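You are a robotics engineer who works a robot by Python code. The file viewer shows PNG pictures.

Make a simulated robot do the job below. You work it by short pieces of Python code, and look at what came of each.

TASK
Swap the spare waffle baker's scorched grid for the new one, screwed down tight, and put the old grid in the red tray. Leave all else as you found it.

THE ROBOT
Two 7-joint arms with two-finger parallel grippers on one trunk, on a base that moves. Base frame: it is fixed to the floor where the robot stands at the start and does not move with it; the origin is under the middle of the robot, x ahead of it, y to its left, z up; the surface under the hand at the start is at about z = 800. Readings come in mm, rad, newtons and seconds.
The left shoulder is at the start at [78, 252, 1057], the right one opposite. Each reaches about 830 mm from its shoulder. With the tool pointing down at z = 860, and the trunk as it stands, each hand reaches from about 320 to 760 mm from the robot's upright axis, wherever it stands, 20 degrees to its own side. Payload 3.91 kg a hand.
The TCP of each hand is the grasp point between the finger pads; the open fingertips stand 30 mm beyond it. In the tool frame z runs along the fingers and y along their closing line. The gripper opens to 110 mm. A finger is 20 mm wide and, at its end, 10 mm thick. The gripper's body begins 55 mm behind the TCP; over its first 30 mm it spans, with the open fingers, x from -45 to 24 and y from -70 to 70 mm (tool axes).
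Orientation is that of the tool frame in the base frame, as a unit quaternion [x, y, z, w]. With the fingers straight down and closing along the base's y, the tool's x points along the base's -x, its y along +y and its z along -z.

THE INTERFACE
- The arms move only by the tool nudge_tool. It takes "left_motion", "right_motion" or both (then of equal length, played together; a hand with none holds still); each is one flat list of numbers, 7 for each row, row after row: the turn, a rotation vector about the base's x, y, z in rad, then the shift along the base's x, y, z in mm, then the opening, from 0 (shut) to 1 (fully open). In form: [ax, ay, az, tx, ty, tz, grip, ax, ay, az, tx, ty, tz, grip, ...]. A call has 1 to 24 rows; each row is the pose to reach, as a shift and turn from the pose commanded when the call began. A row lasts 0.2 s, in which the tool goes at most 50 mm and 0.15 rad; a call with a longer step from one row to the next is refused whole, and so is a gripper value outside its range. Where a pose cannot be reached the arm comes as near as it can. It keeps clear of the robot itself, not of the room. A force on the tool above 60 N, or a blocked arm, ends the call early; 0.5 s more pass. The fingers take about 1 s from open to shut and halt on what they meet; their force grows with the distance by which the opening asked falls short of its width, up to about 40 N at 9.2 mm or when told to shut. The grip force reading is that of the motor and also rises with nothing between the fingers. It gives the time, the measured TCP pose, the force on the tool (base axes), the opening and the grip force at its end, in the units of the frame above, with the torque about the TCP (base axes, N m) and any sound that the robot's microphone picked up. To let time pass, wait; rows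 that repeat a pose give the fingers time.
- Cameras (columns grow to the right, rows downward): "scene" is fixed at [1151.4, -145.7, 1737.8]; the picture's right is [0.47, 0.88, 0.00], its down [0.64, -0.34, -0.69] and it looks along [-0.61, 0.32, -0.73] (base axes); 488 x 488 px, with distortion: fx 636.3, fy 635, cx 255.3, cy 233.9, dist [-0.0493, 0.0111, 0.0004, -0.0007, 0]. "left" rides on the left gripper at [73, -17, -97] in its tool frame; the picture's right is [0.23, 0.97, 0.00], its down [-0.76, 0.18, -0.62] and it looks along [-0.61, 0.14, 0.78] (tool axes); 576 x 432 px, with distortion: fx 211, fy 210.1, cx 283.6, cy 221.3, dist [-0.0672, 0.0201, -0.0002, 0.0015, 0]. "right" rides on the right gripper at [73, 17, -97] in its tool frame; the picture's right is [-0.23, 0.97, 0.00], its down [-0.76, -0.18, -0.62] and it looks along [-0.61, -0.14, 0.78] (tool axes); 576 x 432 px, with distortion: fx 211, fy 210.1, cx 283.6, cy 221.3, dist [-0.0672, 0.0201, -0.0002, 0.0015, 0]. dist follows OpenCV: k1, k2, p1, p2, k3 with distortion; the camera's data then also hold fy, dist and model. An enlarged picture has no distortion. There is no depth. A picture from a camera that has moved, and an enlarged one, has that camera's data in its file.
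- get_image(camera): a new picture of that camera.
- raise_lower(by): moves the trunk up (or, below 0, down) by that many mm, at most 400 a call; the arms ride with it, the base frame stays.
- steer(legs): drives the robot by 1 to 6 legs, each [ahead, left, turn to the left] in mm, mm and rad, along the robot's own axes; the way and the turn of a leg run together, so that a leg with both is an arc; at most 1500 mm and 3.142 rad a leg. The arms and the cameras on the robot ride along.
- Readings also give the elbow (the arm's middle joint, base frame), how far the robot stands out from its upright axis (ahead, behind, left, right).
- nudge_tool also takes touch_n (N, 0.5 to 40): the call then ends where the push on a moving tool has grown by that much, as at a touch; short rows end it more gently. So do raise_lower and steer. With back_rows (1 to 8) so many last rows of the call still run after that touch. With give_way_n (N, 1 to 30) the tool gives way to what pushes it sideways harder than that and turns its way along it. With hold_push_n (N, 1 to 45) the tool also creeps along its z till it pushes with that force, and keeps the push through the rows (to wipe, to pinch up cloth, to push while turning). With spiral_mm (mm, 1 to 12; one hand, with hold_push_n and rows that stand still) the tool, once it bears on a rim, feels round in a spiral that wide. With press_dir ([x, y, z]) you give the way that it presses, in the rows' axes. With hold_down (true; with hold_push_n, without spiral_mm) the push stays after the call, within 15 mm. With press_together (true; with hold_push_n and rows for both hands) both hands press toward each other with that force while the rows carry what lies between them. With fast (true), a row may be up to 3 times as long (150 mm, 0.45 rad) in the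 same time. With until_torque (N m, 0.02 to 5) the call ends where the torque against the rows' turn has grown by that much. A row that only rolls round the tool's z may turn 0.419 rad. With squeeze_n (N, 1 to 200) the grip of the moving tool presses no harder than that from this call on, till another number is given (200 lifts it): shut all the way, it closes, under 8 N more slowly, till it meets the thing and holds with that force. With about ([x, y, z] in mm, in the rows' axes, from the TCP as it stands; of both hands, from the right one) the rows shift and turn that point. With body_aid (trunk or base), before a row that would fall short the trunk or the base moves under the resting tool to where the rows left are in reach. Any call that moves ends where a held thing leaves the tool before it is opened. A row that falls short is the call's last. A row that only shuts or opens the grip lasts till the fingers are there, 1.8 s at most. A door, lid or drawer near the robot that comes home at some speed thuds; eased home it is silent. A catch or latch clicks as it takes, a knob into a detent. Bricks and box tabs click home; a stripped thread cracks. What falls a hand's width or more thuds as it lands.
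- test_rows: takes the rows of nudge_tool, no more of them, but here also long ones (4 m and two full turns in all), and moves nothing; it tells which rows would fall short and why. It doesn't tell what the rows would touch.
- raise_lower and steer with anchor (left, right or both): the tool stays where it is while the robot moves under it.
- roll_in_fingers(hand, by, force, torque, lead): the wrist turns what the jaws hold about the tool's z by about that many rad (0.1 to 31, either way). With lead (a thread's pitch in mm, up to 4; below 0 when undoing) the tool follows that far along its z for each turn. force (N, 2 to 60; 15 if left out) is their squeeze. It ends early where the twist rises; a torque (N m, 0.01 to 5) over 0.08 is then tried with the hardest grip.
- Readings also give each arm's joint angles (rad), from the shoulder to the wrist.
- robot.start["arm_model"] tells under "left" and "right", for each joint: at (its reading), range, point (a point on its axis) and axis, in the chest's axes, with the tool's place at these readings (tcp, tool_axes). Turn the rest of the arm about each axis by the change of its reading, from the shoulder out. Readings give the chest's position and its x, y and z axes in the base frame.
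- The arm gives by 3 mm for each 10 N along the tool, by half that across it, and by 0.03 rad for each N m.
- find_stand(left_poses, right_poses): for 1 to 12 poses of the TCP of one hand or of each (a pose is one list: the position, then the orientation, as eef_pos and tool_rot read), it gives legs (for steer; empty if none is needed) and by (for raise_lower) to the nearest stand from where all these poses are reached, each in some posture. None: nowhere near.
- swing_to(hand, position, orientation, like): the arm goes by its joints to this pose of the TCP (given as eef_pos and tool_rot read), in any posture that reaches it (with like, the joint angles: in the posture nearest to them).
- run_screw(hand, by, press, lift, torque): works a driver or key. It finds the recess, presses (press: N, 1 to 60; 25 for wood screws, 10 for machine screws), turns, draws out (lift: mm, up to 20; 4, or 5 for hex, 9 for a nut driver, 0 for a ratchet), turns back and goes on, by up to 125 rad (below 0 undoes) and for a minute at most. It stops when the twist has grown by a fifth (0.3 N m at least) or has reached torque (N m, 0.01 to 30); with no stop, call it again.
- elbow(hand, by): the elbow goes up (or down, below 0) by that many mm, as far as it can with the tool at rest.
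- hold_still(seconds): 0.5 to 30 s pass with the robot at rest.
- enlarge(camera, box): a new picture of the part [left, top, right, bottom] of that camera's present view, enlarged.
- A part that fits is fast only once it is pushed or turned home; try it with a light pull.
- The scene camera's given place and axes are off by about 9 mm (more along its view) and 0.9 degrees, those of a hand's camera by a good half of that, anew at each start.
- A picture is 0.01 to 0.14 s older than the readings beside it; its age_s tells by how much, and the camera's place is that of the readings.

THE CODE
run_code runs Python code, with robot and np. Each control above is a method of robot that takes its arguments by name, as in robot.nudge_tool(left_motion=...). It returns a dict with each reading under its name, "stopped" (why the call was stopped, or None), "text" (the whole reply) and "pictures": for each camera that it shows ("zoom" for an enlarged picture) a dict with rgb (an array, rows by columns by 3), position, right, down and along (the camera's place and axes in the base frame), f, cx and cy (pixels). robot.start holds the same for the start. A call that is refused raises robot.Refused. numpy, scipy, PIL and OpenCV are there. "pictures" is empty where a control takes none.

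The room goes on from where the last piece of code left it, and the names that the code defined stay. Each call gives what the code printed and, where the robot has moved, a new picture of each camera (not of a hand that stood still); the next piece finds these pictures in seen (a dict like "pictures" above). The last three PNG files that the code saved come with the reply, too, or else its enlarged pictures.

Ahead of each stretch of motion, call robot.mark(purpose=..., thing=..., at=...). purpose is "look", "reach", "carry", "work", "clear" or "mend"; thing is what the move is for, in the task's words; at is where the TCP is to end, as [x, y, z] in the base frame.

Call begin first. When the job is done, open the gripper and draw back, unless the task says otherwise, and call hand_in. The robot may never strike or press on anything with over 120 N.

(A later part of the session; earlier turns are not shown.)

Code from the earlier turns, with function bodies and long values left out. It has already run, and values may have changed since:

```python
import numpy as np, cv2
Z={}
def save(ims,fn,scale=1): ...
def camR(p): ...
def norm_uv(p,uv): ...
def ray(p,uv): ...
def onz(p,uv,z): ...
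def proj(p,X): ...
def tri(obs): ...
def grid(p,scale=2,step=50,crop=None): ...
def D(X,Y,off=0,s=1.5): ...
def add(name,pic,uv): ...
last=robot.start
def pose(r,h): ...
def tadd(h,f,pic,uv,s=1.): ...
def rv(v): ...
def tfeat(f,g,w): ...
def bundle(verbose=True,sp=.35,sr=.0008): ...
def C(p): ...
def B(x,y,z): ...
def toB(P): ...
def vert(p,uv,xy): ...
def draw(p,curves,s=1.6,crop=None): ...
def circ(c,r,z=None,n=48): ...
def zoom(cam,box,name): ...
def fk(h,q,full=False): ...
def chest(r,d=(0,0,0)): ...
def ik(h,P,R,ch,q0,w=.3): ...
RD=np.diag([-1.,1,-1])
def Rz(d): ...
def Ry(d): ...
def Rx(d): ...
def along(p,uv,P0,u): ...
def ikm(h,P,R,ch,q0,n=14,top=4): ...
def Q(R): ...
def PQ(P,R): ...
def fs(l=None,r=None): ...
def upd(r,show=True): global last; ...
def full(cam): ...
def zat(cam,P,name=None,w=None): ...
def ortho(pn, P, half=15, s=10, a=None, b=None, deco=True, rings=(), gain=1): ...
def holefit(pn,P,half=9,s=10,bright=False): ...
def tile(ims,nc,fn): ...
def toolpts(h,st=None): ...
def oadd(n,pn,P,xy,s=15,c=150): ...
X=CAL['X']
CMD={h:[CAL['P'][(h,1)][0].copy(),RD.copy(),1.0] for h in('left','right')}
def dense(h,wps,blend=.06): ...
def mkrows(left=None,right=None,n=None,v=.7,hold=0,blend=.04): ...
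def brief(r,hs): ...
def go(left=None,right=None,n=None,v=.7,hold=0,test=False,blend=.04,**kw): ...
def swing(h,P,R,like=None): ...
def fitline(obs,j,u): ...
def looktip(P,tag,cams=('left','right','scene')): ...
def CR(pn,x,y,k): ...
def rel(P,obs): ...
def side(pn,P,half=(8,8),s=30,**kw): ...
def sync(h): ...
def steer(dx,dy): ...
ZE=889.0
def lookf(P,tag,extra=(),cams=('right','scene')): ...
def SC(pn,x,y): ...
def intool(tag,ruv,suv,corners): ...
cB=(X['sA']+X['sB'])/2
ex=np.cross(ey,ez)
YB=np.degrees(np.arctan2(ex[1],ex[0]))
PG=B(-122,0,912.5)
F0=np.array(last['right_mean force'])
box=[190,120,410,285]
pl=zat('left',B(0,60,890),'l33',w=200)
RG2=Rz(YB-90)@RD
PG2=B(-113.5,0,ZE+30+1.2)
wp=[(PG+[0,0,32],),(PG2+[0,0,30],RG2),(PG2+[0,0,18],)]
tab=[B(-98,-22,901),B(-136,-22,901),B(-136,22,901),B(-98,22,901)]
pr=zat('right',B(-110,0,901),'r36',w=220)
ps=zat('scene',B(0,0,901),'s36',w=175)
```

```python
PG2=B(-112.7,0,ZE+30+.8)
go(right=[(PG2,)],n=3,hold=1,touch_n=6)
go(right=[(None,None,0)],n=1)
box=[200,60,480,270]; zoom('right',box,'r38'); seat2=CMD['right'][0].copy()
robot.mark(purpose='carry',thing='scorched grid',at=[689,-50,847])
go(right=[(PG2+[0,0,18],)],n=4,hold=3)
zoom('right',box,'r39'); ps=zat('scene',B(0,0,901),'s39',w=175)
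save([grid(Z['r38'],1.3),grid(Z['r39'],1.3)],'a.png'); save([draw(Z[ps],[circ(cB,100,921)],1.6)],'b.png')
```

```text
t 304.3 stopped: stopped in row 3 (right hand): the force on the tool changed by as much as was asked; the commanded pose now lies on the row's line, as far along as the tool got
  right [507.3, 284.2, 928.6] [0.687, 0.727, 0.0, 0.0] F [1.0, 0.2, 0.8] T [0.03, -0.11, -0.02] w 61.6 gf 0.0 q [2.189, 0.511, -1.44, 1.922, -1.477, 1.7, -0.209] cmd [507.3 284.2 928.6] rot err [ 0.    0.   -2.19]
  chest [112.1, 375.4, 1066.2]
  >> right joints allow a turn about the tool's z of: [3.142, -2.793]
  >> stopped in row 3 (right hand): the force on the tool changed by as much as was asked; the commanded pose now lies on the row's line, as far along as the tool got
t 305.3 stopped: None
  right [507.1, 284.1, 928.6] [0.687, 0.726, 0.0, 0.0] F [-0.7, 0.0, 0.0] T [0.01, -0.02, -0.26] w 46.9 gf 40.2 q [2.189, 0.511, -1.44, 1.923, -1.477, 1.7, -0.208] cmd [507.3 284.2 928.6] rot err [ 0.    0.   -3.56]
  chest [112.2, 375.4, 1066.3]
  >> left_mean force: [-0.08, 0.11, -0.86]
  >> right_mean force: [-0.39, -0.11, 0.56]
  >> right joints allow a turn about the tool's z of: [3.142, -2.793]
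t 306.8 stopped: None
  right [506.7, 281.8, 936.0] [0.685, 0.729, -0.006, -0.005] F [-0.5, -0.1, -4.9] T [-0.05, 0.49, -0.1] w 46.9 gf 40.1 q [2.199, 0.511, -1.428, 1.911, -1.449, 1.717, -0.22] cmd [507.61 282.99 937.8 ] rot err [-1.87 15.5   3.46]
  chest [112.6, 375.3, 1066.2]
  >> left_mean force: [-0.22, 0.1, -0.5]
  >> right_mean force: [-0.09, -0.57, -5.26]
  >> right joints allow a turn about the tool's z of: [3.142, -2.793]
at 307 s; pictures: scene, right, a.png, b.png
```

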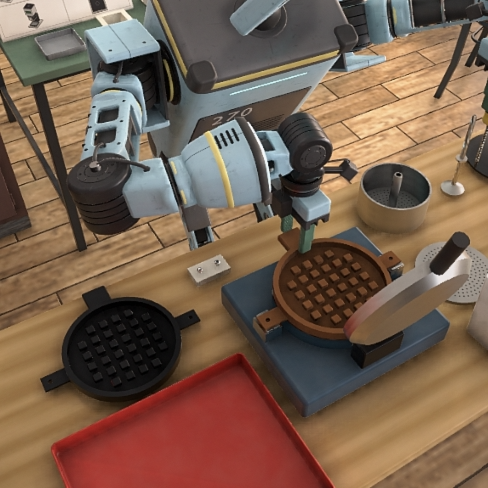

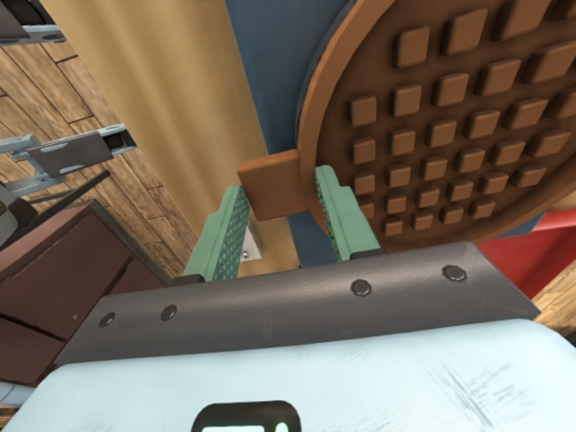

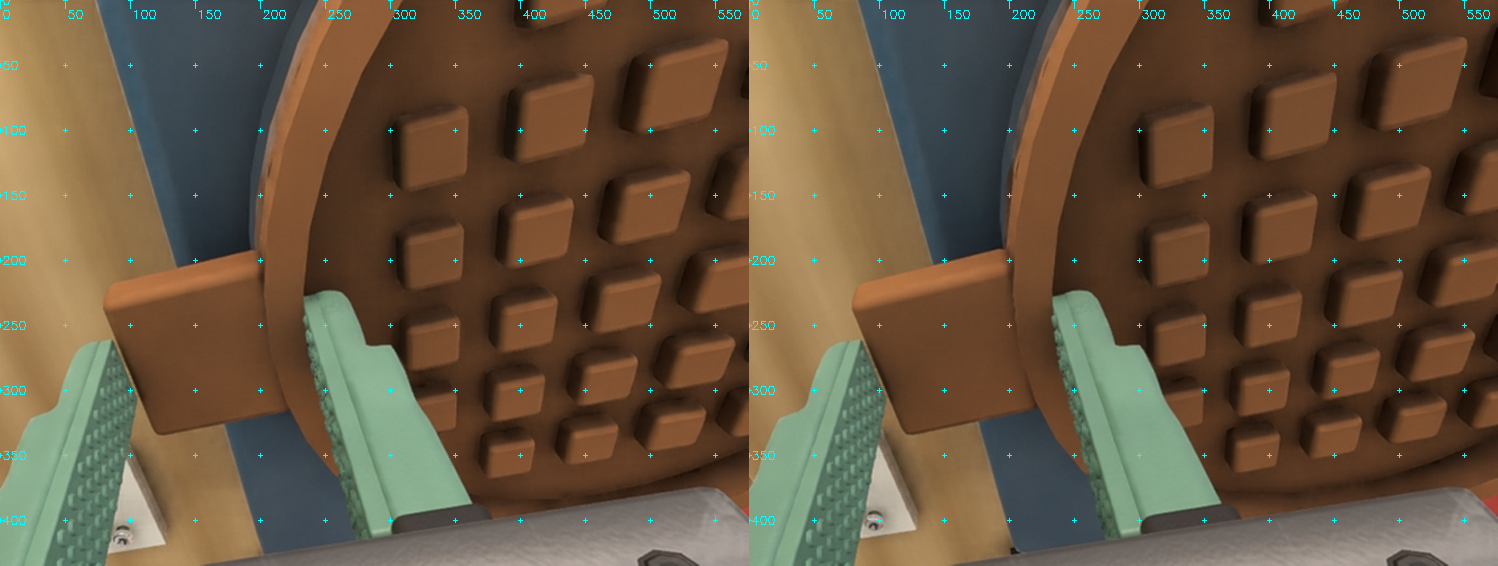

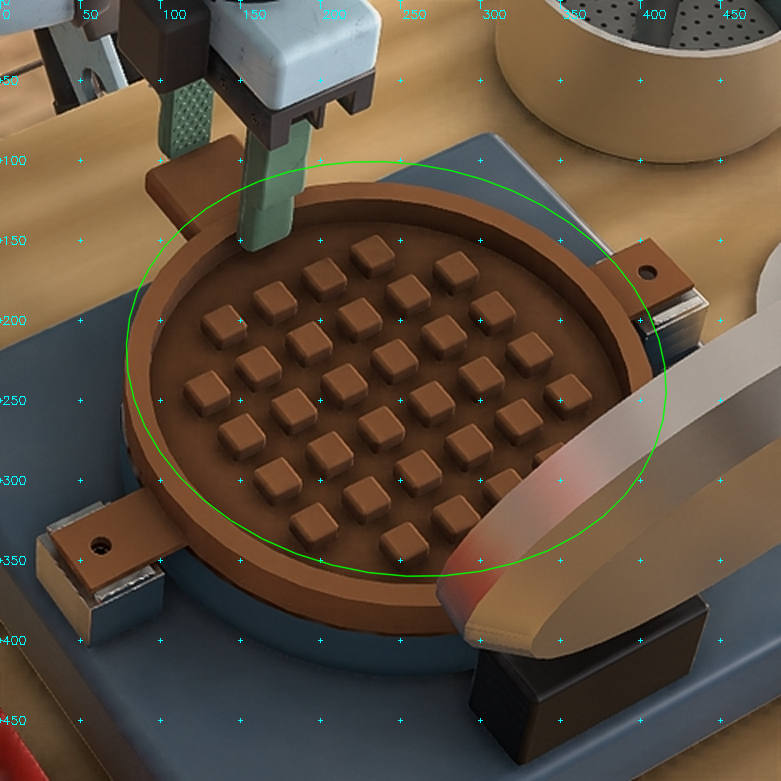

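```python
robot.mark(purpose='mend',thing='scorched grid',at=PG2.tolist())
go(right=[(seat2+[-.5,-.7,0],)],n=3,hold=1)
go(right=[(None,None,.475)],n=1)
go(right=[(CMD['right'][0]+[0,0,-8.5],)],n=6,hold=2,touch_n=5)
zoom('right',box,'r42'); ps=zat('scene',B(-100,0,905),'s42')
save([grid(Z['r42'],1.5),draw(Z[ps],[[p] for f,p in toolpts('right').items() if f[0]=='c'],1.6)],'a.png')
```

```text
t 307.7 stopped: None
  right [505.9, 283.6, 929.5] [0.686, 0.727, 0.004, 0.004] F [-2.7, 0.2, -0.9] T [0.03, -0.32, -0.21] w 46.9 gf 39.7 q [2.19, 0.515, -1.436, 1.934, -1.484, 1.702, -0.204] cmd [506.8 283.5 928.6] rot err [  0.33 -11.31  -0.74]
  chest [112.0, 375.3, 1066.3]
  >> right joints allow a turn about the tool's z of: [3.142, -2.793]
t 308.3 stopped: None
  right [507.4, 281.8, 929.4] [0.686, 0.727, 0.0, 0.001] F [-0.5, -0.6, -0.1] T [-0.01, -0.02, 0.0] w 51.8 gf 0.1 q [2.19, 0.511, -1.436, 1.923, -1.475, 1.705, -0.208] cmd [506.8 283.5 928.6] rot err [-1.37 -1.46 -0.74]
  chest [112.4, 375.4, 1066.3]
  >> left_mean force: [-0.13, -0.26, -0.62]
  >> right_mean force: [-0.99, -0.2, -0.38]
  >> right joints allow a turn about the tool's z of: [3.142, -2.793]
t 309.7 stopped: stopped in row 4 (right hand): the force on the tool changed by as much as was asked; the commanded pose now lies on the row's line, as far along as the tool got
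  right [506.6, 283.1, 927.5] [0.686, 0.728, 0.0, 0.001] F [0.2, -0.1, 0.3] T [-0.01, -0.06, -0.02] w 51.9 gf 0.0 q [2.187, 0.511, -1.438, 1.923, -1.478, 1.705, -0.209] cmd [506.6 283.1 927.5] rot err [-1.37 -1.45  0.64]
  chest [112.2, 375.4, 1066.2]
  >> right joints allow a turn about the tool's z of: [3.142, -2.793]
  >> stopped in row 4 (right hand): the force on the tool changed by as much as was asked; the commanded pose now lies on the row's line, as far along as the tool got
at 310 s; pictures: scene, right, a.png
```

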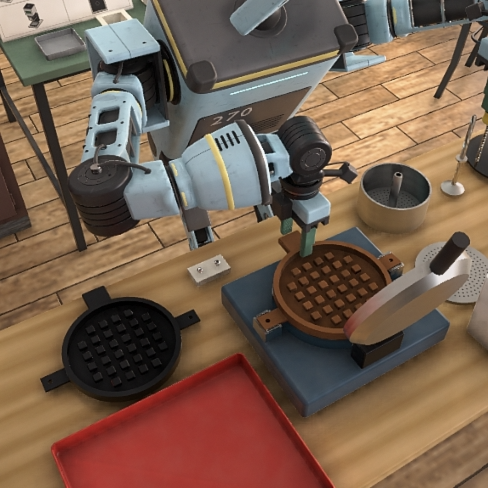

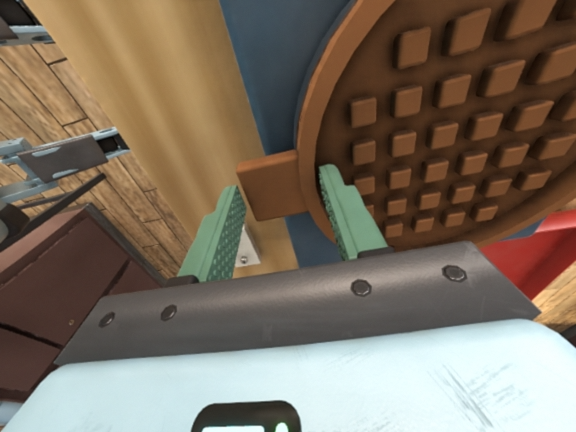

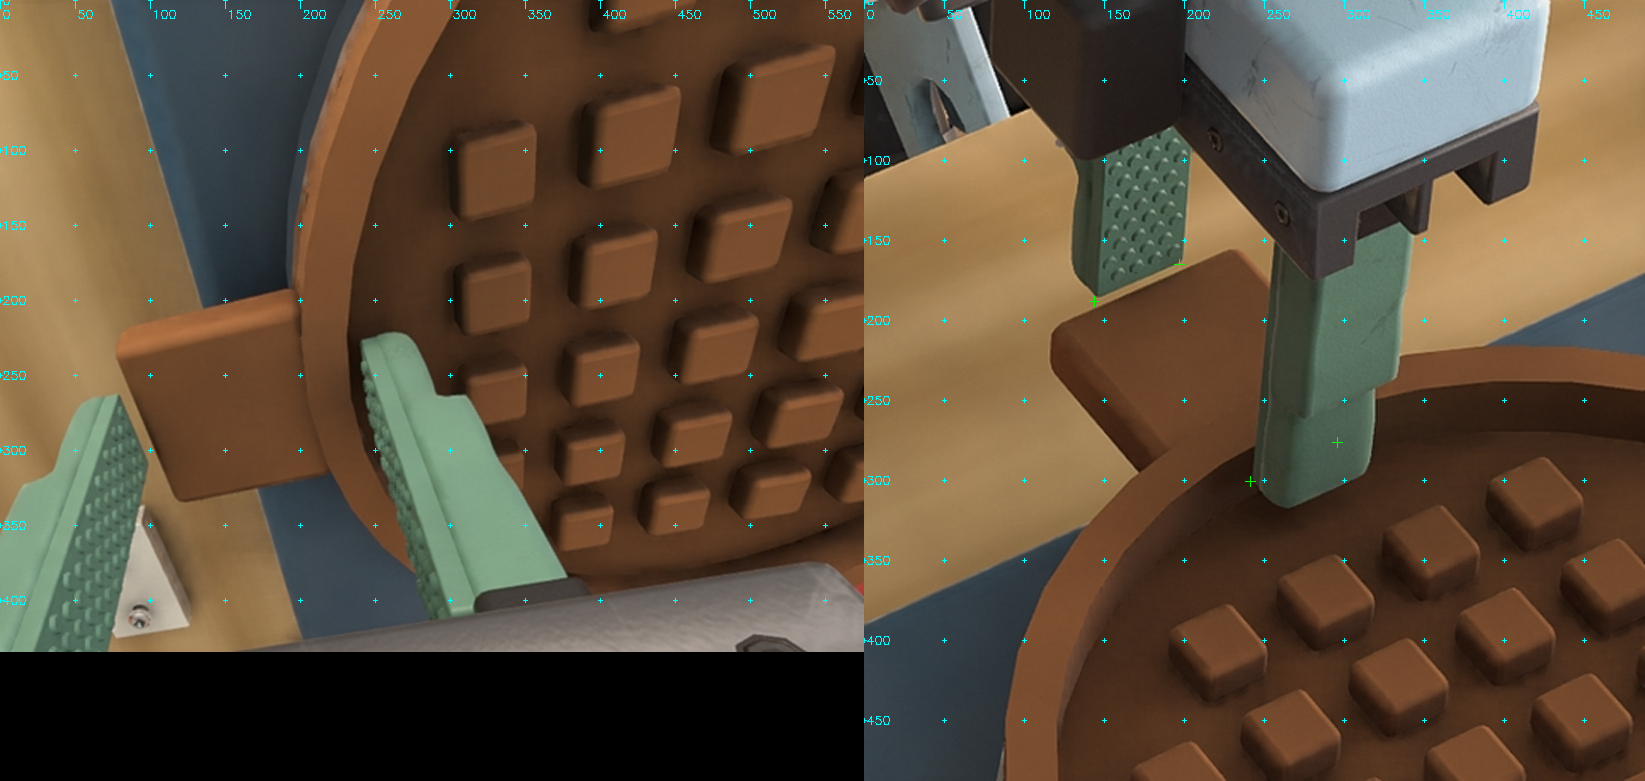

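```python
RG3=Rz(YB)@Ry(-6)@Rz(-90)@RD
PG3=np.array([506.9,283.0,927.5])+[-2.6,-.15,-3.0]
go(right=[(PG3,RG3)],n=2)
go(right=[(None,None,0)],n=1)
zoom('right',box,'r44'); seat3=pose(last,'right'); ps=zat('scene',B(0,0,901),'s44',w=175)
robot.mark(purpose='carry',thing='scorched grid',at=[689,-50,850])
go(right=[(PG3+[0,0,20],)],n=5,hold=3)
zoom('right',box,'r45'); ps=zat('scene',B(0,0,901),'s45',w=175)
save([grid(Z['r44'],1.3),grid(Z['r45'],1.3)],'a.png'); save([grid(Z['s44'],1.6),draw(Z[ps],[circ(cB,100,923)],1.6)],'b.png')
```

```text
t 310.4 stopped: None
  right [505.3, 282.2, 924.9] [0.685, 0.726, 0.04, 0.036] F [-0.3, 0.2, 0.0] T [0.01, 0.0, -0.01] w 51.7 gf 0.1 q [2.19, 0.536, -1.445, 2.011, -1.573, 1.669, -0.159] cmd [504.3  282.85 924.5 ] rot err [ 2.7  -2.82 -0.52]
  chest [112.2, 375.4, 1066.3]
  >> right joints allow a turn about the tool's z of: [3.142, -2.793]
t 311.4 stopped: None
  right [504.7, 282.1, 924.5] [0.685, 0.726, 0.039, 0.036] F [-0.3, 0.5, -0.3] T [0.02, -0.02, -0.02] w 47.3 gf 39.7 q [2.189, 0.536, -1.445, 2.011, -1.571, 1.669, -0.157] cmd [504.3  282.85 924.5 ] rot err [ 1.25 -1.45 -0.59]
  chest [112.2, 375.4, 1066.3]
  >> left_mean force: [0.11, 0.08, -0.9]
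  >> right_mean force: [-0.79, 0.28, 0.12]
  >> right joints allow a turn about the tool's z of: [3.142, -2.793]
t 313.1 stopped: None
  right [504.6, 282.6, 945.1] [0.685, 0.726, 0.042, 0.041] F [0.1, 0.0, -2.8] T [0.0, 0.0, 0.01] w 48.0 gf 40.2 q [2.222, 0.531, -1.419, 2.007, -1.543, 1.696, -0.154] cmd [504.3  282.85 944.5 ] rot err [ -1.25 -12.83  -0.76]
  chest [112.3, 375.4, 1066.2]
  >> left_mean force: [-0.17, -0.39, -0.97]
  >> right_mean force: [-0.77, 0.4, -3.46]
  >> right joints allow a turn about the tool's z of: [3.142, -2.793]
at 313 s; pictures: scene, right, a.png, b.png
```

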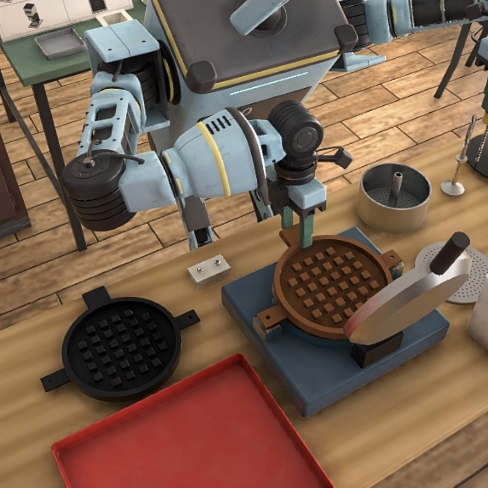

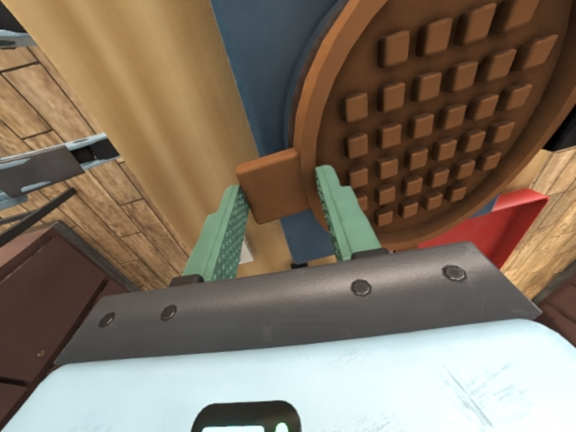

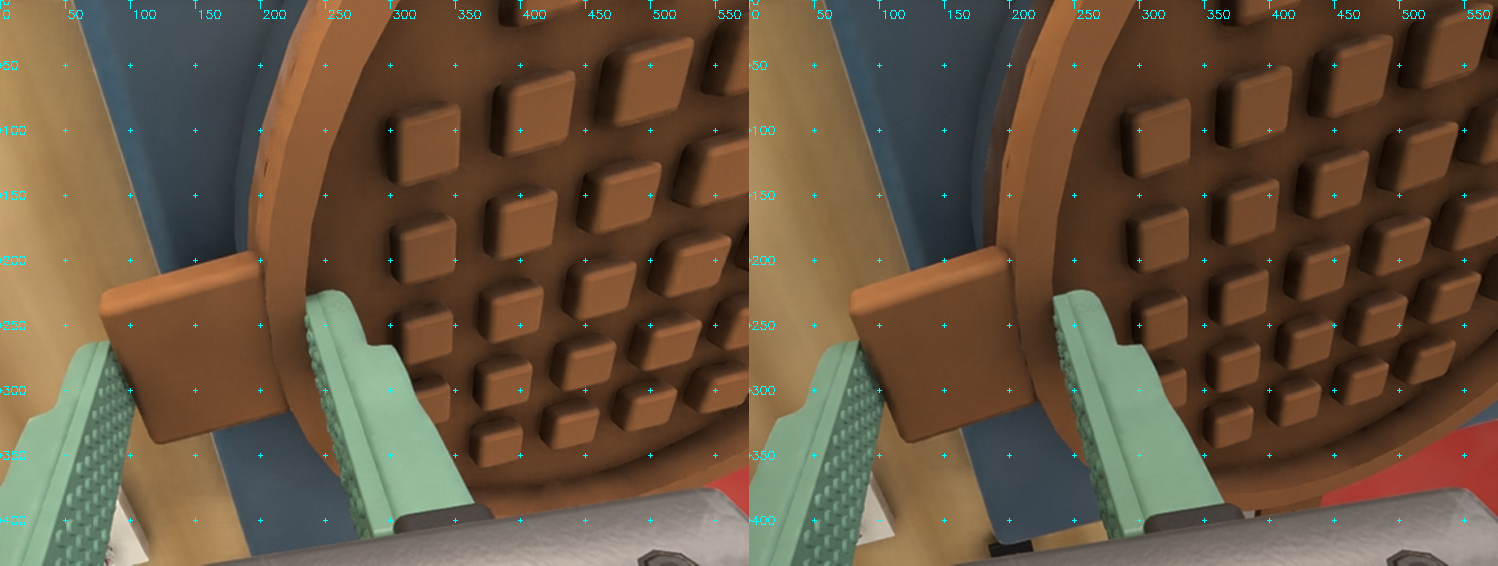

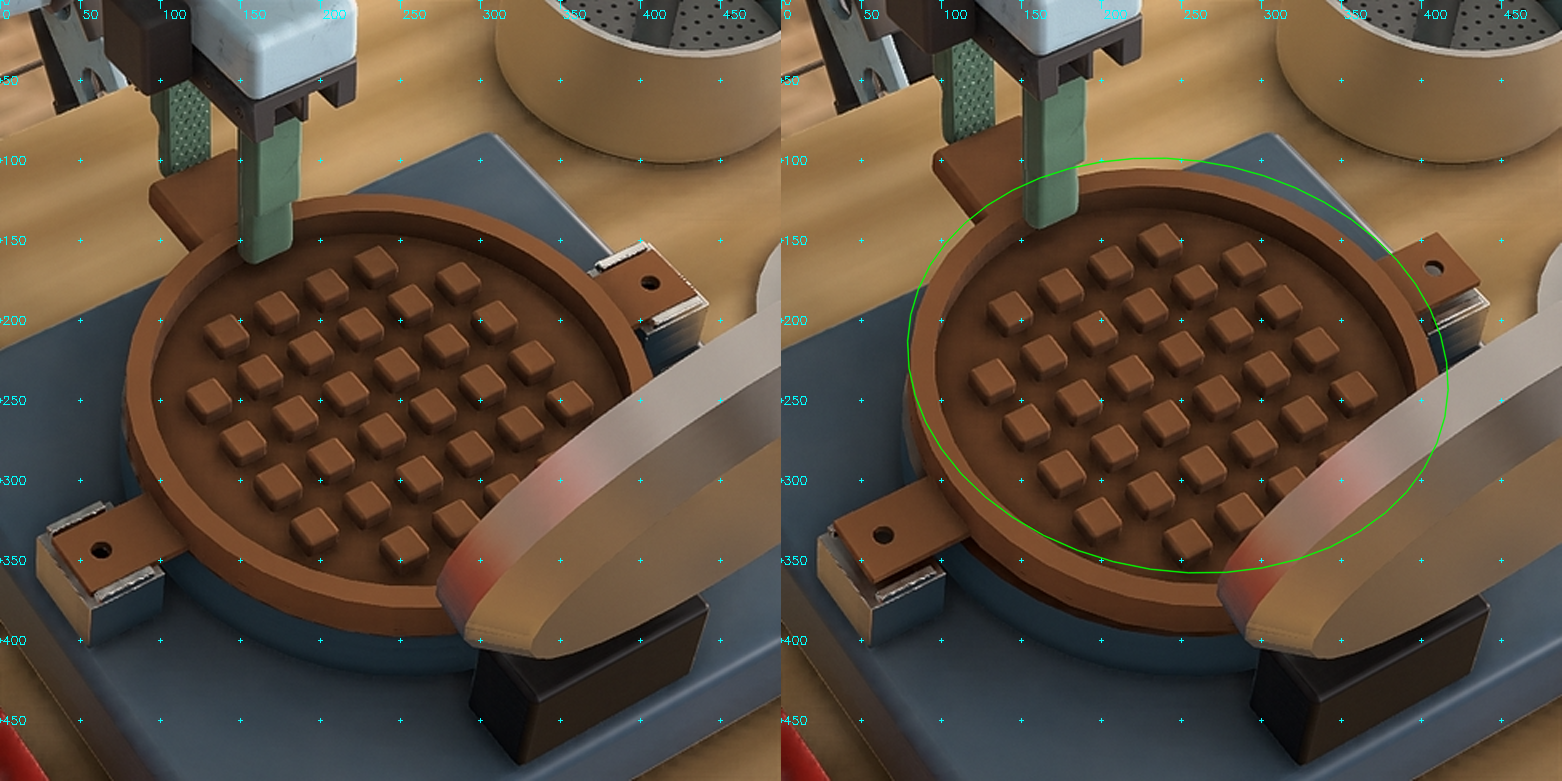

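```python
RG4=Rz(YB)@RD; PG4=B(-108,0,908.7)
robot.mark(purpose='mend',thing='scorched grid',at=PG4.tolist())
go(right=[(PG3+[0,0,.5],)],n=5,hold=1)
go(right=[(None,None,.55)],n=1)
go(right=[(PG3+[0,0,24],),(PG4+[-2,0,40],RG4),(PG4+[-2,0,14],)],hold=1,blend=.015)
pr=zat('right',B(-110,0,895),'r48',w=200); ps=zat('scene',B(0,0,901),'s48',w=175)
tab=[B(-97.5,-22,901),B(-137,-22,901),B(-137,22,901),B(-97.5,22,901)]
save([draw(Z[pr],[tab,circ(cB,100,903),circ(cB,100,877)],1.5),draw(Z[ps],[circ(cB,100,903),[B(0,-127.7,ZE)],[B(0,127.7,ZE)]]+[[p] for f,p in toolpts('right').items() if f[:2]==('b',-1)],1.6)],'a.png')
```

```text
t 314.4 stopped: None
  right [503.7, 283.2, 928.2] [0.684, 0.726, 0.046, 0.044] F [-2.0, -1.1, 4.3] T [0.02, -0.21, 0.05] w 47.4 gf 38.9 q [2.19, 0.538, -1.44, 2.028, -1.587, 1.674, -0.147] cmd [504.3  282.85 925.  ] rot err [  0.38 -22.76   0.75]
  chest [111.9, 375.4, 1066.3]
  >> right joints allow a turn about the tool's z of: [3.142, -2.793]
t 315.9 stopped: None
  right [502.7, 281.8, 928.8] [0.684, 0.726, 0.047, 0.044] F [-0.3, -0.3, 0.3] T [0.03, 0.0, 0.01] w 60.1 gf 0.1 q [2.192, 0.539, -1.438, 2.03, -1.585, 1.676, -0.145] cmd [504.3  282.85 925.  ] rot err [  1.84 -24.13   0.83]
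  chest [112.3, 375.4, 1066.3]
  >> left_mean force: [0.29, 0.27, -1.03]
  >> right_mean force: [-0.45, -0.33, -1.16]
  >> right joints allow a turn about the tool's z of: [3.142, -2.793]
t 320.0 stopped: None
  right [511.2, 283.1, 923.4] [-0.03, 1.0, -0.002, -0.001] F [-0.2, -0.5, -0.5] T [0.01, 0.0, 0.02] w 60.1 gf 0.2 q [2.128, 0.503, -1.386, 1.911, -1.52, 1.745, -1.791] cmd [510.31 283.27 922.7 ] rot err [-4.06  1.88  1.23]
  chest [110.8, 377.1, 1068.3]
  >> right joints allow a turn about the tool's z of: [4.712, -1.222]
at 320 s; pictures: scene, right, a.png
```

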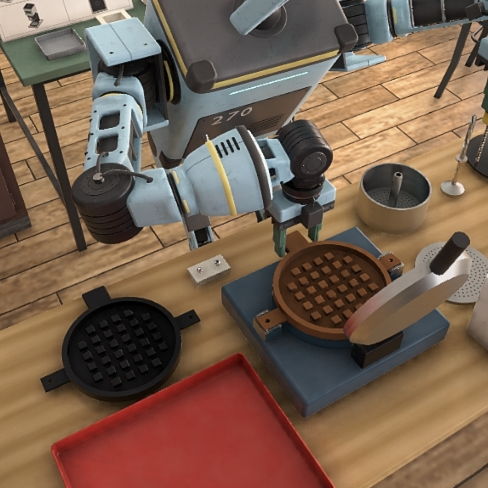

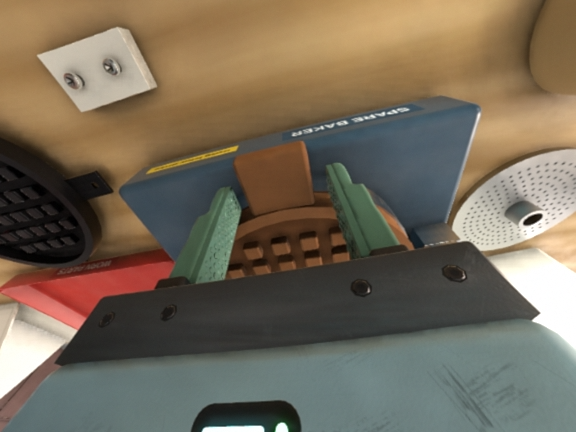

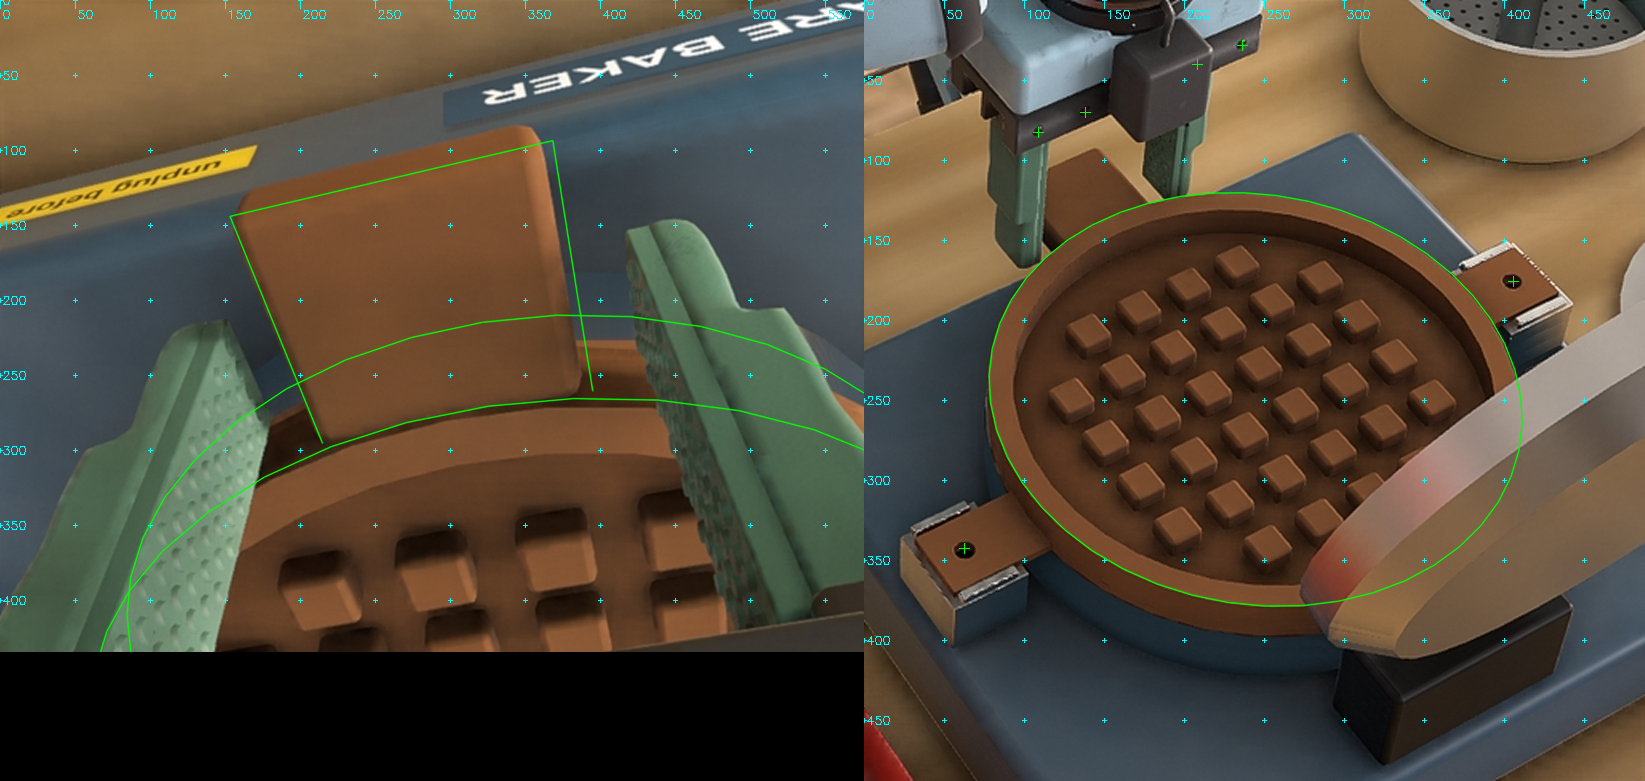

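```python
pr=zat('right',B(-98,18,893),'r48b'); ps=zat('scene',B(40,-90,890),'s48b'); pn_=zat('scene',(X['nA']+X['nB'])/2+[60,-80,0],'s48c')
cN=(X['nA']+X['nB'])/2
save([draw(Z[pr],[circ(cB,100,903,200),circ(cB,100,877,200)],1.5)],'a.png')
save([draw(Z[ps],[circ(cB,100,903,200),circ(cB,100,877,200)],1.6),draw(Z[pn_],[circ(cN,100,827.3,200),circ(cN,100,801.3,200)],1.6)],'b.png')
```

```text
at 320 s; pictures: a.png, b.png
```

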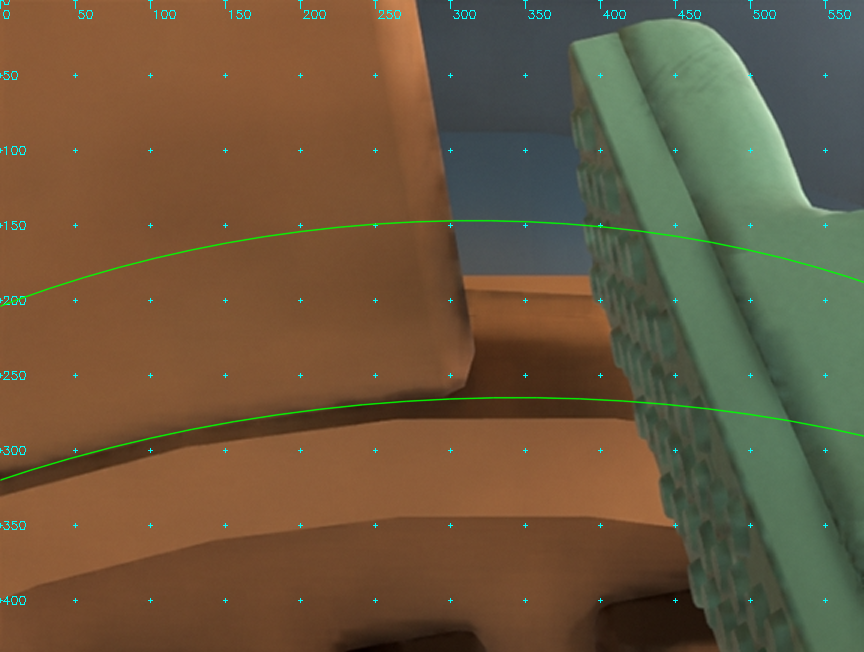

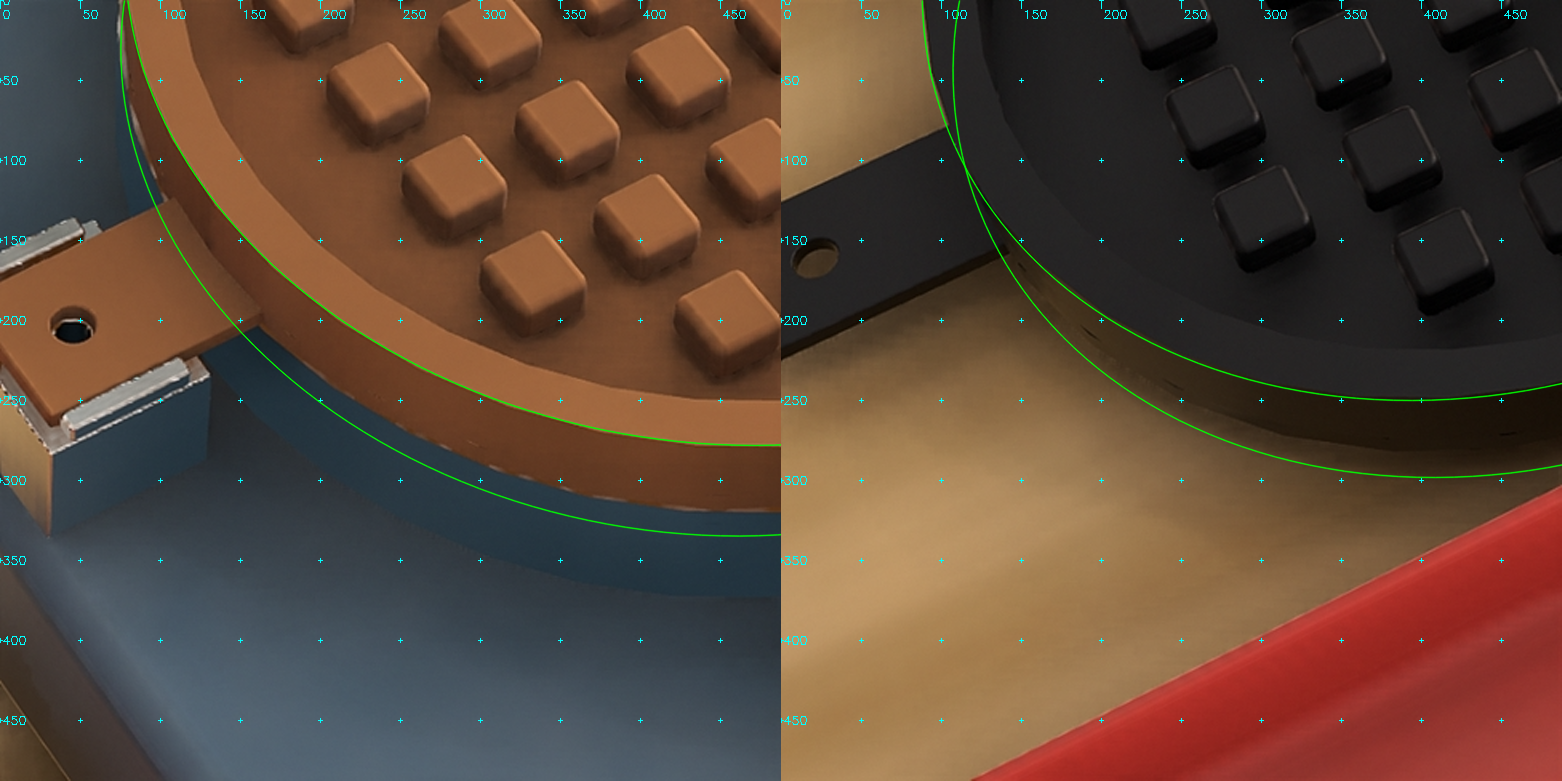

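```python
RG5=Rz(YB)@Ry(-20)@RD; PG5=B(-115.7,-.5,911.3)
go(right=[(PG5-ex*3.5,RG5,.45)],n=4)
go(right=[(PG5+ex*3.5,)],n=5,hold=2,touch_n=3.5)
pr=zat('right',B(-105,0,893),'r50',w=200)
tab=[B(-97.5,-22,901),B(-137,-22,901),B(-137,22,901),B(-97.5,22,901)]
save([draw(Z[pr],[tab,circ(cB,100,903),circ(cB,100,885)],2)],'a.png'); print(toB(pose(last,'right')[0]))
```

```text
t 321.1 stopped: None
  right [501.7, 281.8, 910.8] [-0.03, 0.984, 0.006, 0.174] F [-0.6, -0.3, -0.5] T [0.02, 0.01, 0.01] w 51.0 gf 0.0 q [2.145, 0.567, -1.459, 2.192, -1.85, 1.653, -1.604] cmd [501.15 282.11 911.3 ] rot err [ 1.43 -0.93  2.45]
  chest [111.1, 377.1, 1065.6]
  >> right joints allow a turn about the tool's z of: [4.712, -1.396]
t 322.9 stopped: stopped in row 6 (right hand): the force on the tool changed by as much as was asked; the commanded pose now lies on the row's line, as far along as the tool got
  right [507.0, 281.0, 910.7] [-0.029, 0.985, 0.006, 0.171] F [-0.7, -0.6, -0.2] T [0.01, 0.03, 0.04] w 51.3 gf 0.1 q [2.145, 0.565, -1.457, 2.175, -1.848, 1.649, -1.62] cmd [507.  281.  910.7] rot err [1.59 5.33 0.45]
  chest [111.0, 377.2, 1065.7]
  >> right joints allow a turn about the tool's z of: [4.712, -1.396]
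  >> stopped in row 6 (right hand): the force on the tool changed by as much as was asked; the commanded pose now lies on the row's line, as far along as the tool got
[-113.43   -1.95  910.7 ]
at 323 s; pictures: scene, right, a.png
```

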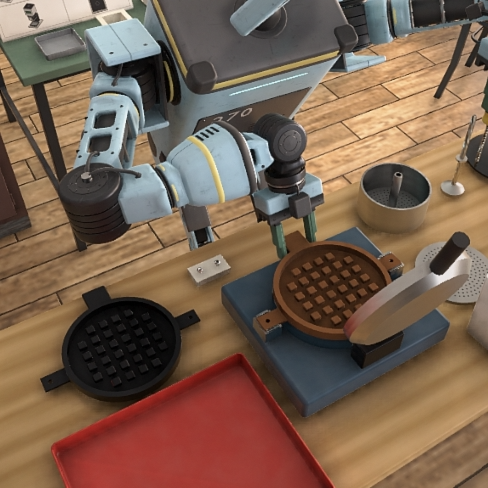

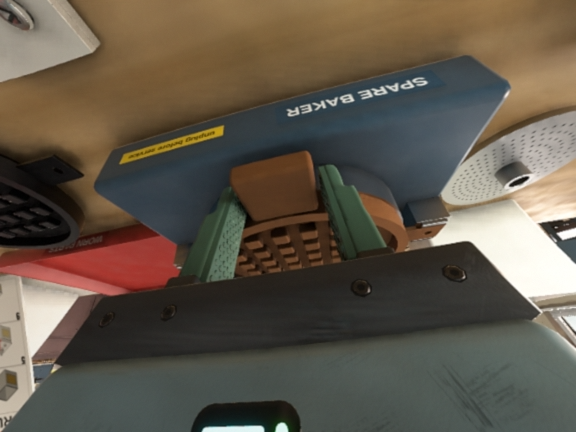

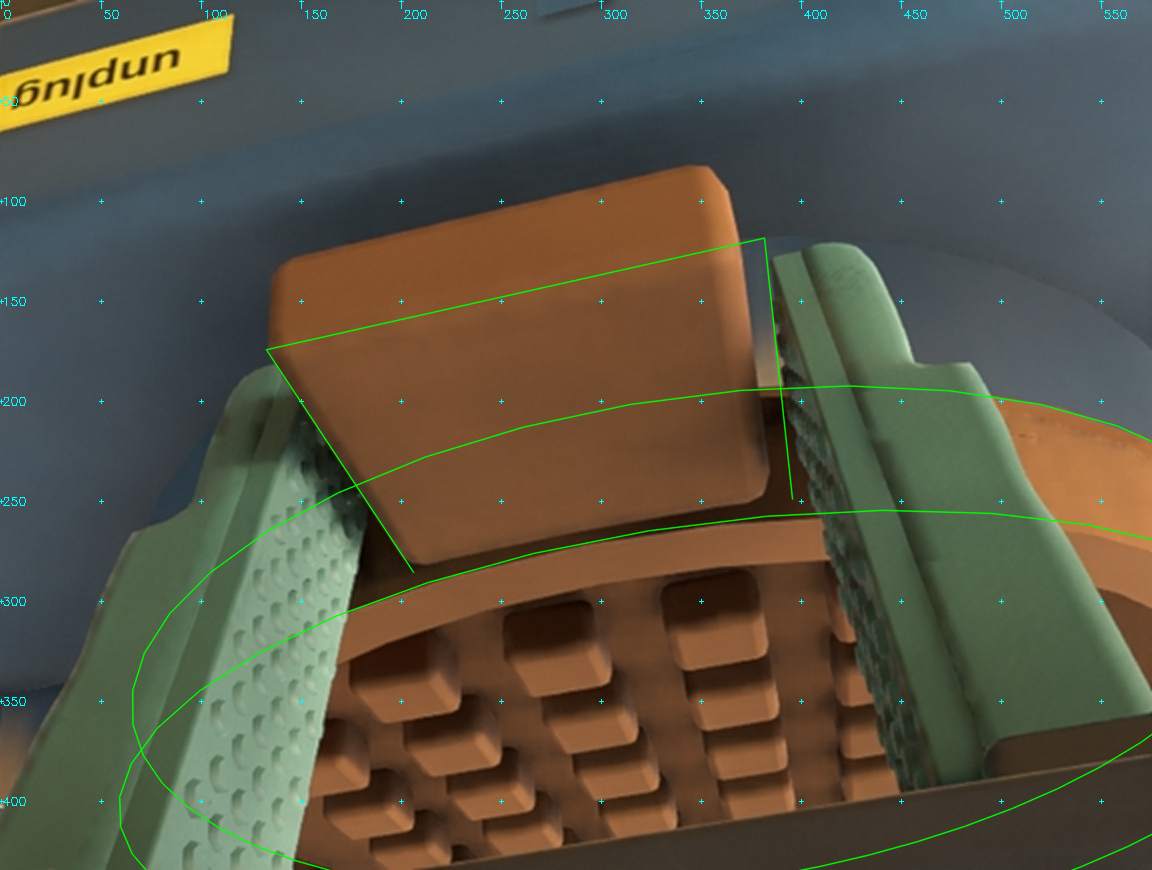

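```python
go(right=[(None,None,0)],n=1)
box=[190,120,410,285]; zoom('right',box,'r51'); seat5=pose(last,'right'); c5=CMD['right'][0].copy()
robot.mark(purpose='carry',thing='scorched grid',at=[680,-50,838])
go(right=[(c5+[0,0,20],)],n=6,hold=3)
zoom('right',box,'r52'); ps=zat('scene',B(0,0,901),'s52',w=175)
save([grid(Z['r51'],1.3),grid(Z['r52'],1.3)],'a.png'); save([draw(Z[ps],[circ(cB,100,923)],1.6)],'b.png')
```

```text
t 323.9 stopped: None
  right [507.1, 281.7, 912.2] [-0.029, 0.985, 0.006, 0.171] F [-2.6, 1.1, 0.1] T [0.0, -0.02, -0.04] w 43.8 gf 39.9 q [2.143, 0.565, -1.457, 2.176, -1.848, 1.649, -1.618] cmd [507.  281.  910.7] rot err [1.59 5.33 0.45]
  chest [110.9, 377.3, 1065.7]
  >> left_mean force: [0.24, 0.08, -0.77]
  >> right_mean force: [-2.29, 0.41, 0.04]
  >> right joints allow a turn about the tool's z of: [4.712, -1.396]
t 325.7 stopped: None
  right [508.1, 281.4, 931.2] [-0.029, 0.985, 0.006, 0.17] F [-0.4, 0.3, -5.2] T [-0.07, 0.45, 0.01] w 43.8 gf 40.1 q [2.175, 0.562, -1.424, 2.164, -1.798, 1.674, -1.63] cmd [507.  281.  930.7] rot err [1.53 7.3  0.46]
  chest [111.4, 377.1, 1065.6]
  >> left_mean force: [-0.13, 0.03, -0.75]
  >> right_mean force: [-0.14, 0.32, -5.35]
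  >> right joints allow a turn about the tool's z of: [4.712, -1.396]
at 326 s; pictures: scene, right, a.png, b.png
```

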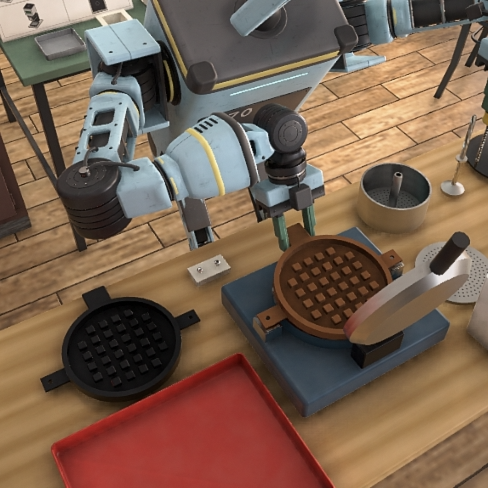

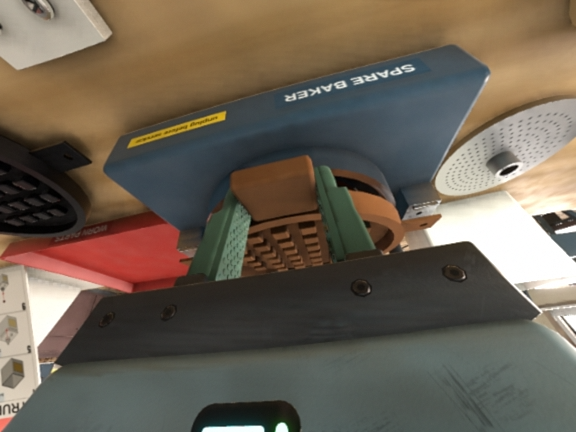

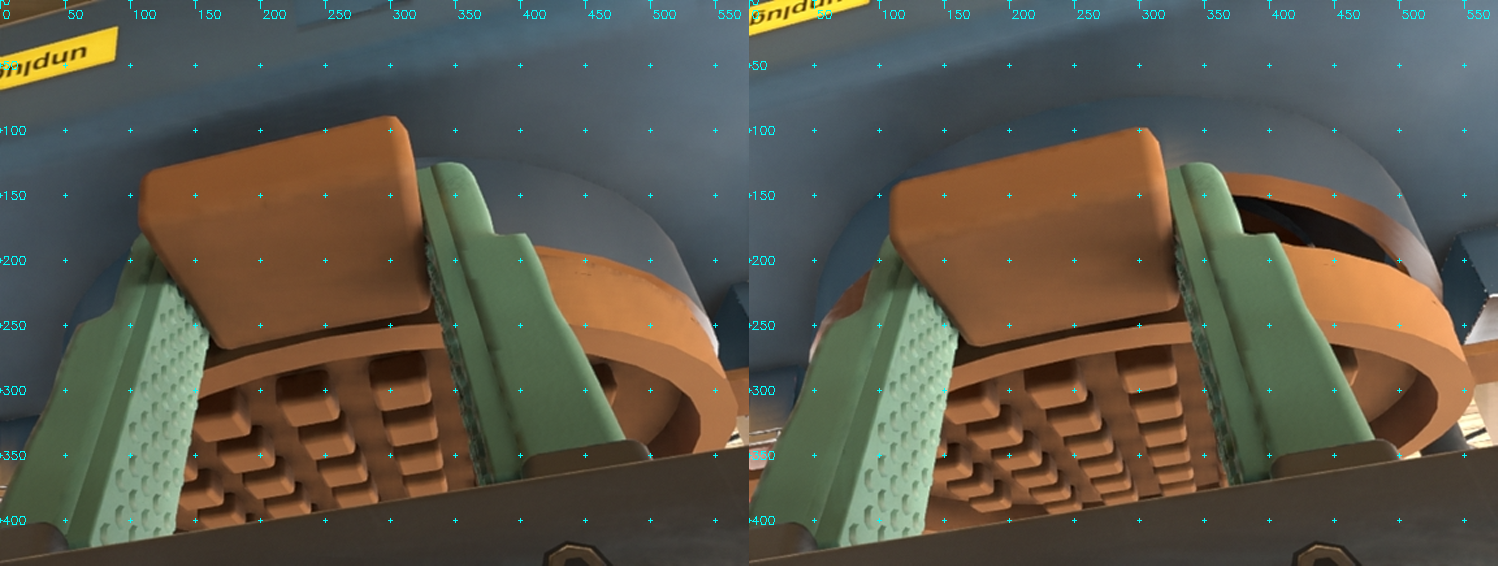

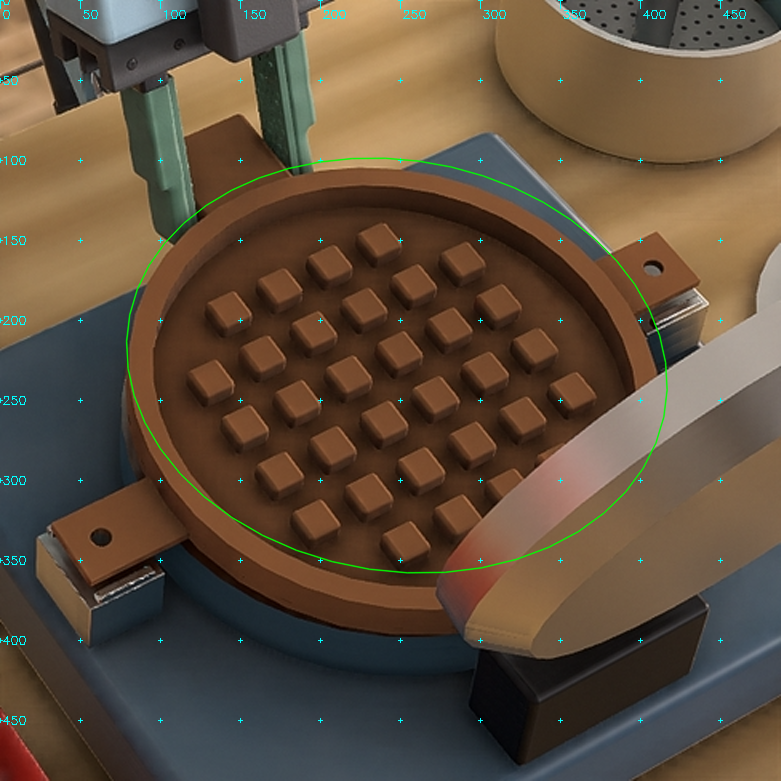

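```python
r=upd(robot.hold_still(seconds=2),False); brief(r,['right'])
zoom('right',box,'r53'); ps=zat('scene',B(60,-40,890),'s53'); pl=zat('left',B(70,50,890),'l53')
save([grid(Z['r52'],1.3),grid(Z['r53'],1.3)],'a.png'); save([draw(Z[ps],[circ(cB,100,903),circ(cB,100,885)],1.6),grid(Z[pl],1.5)],'b.png')
```

```text
t 327.7 stopped: None
  right [508.1, 281.3, 931.1] [-0.029, 0.985, 0.006, 0.17] F [-0.7, 0.1, -4.9] T [-0.02, 0.46, -0.02] w 43.8 gf 39.7 q [2.175, 0.562, -1.424, 2.164, -1.798, 1.674, -1.63] cmd [507.  281.  930.7] rot err [1.53 7.3  0.46]
  chest [111.4, 377.1, 1065.6]
  >> left_mean force: [-0.12, 0.11, -0.65]
  >> right_mean force: [-0.13, -0.11, -4.84]
at 328 s; pictures: scene, a.png, b.png
```

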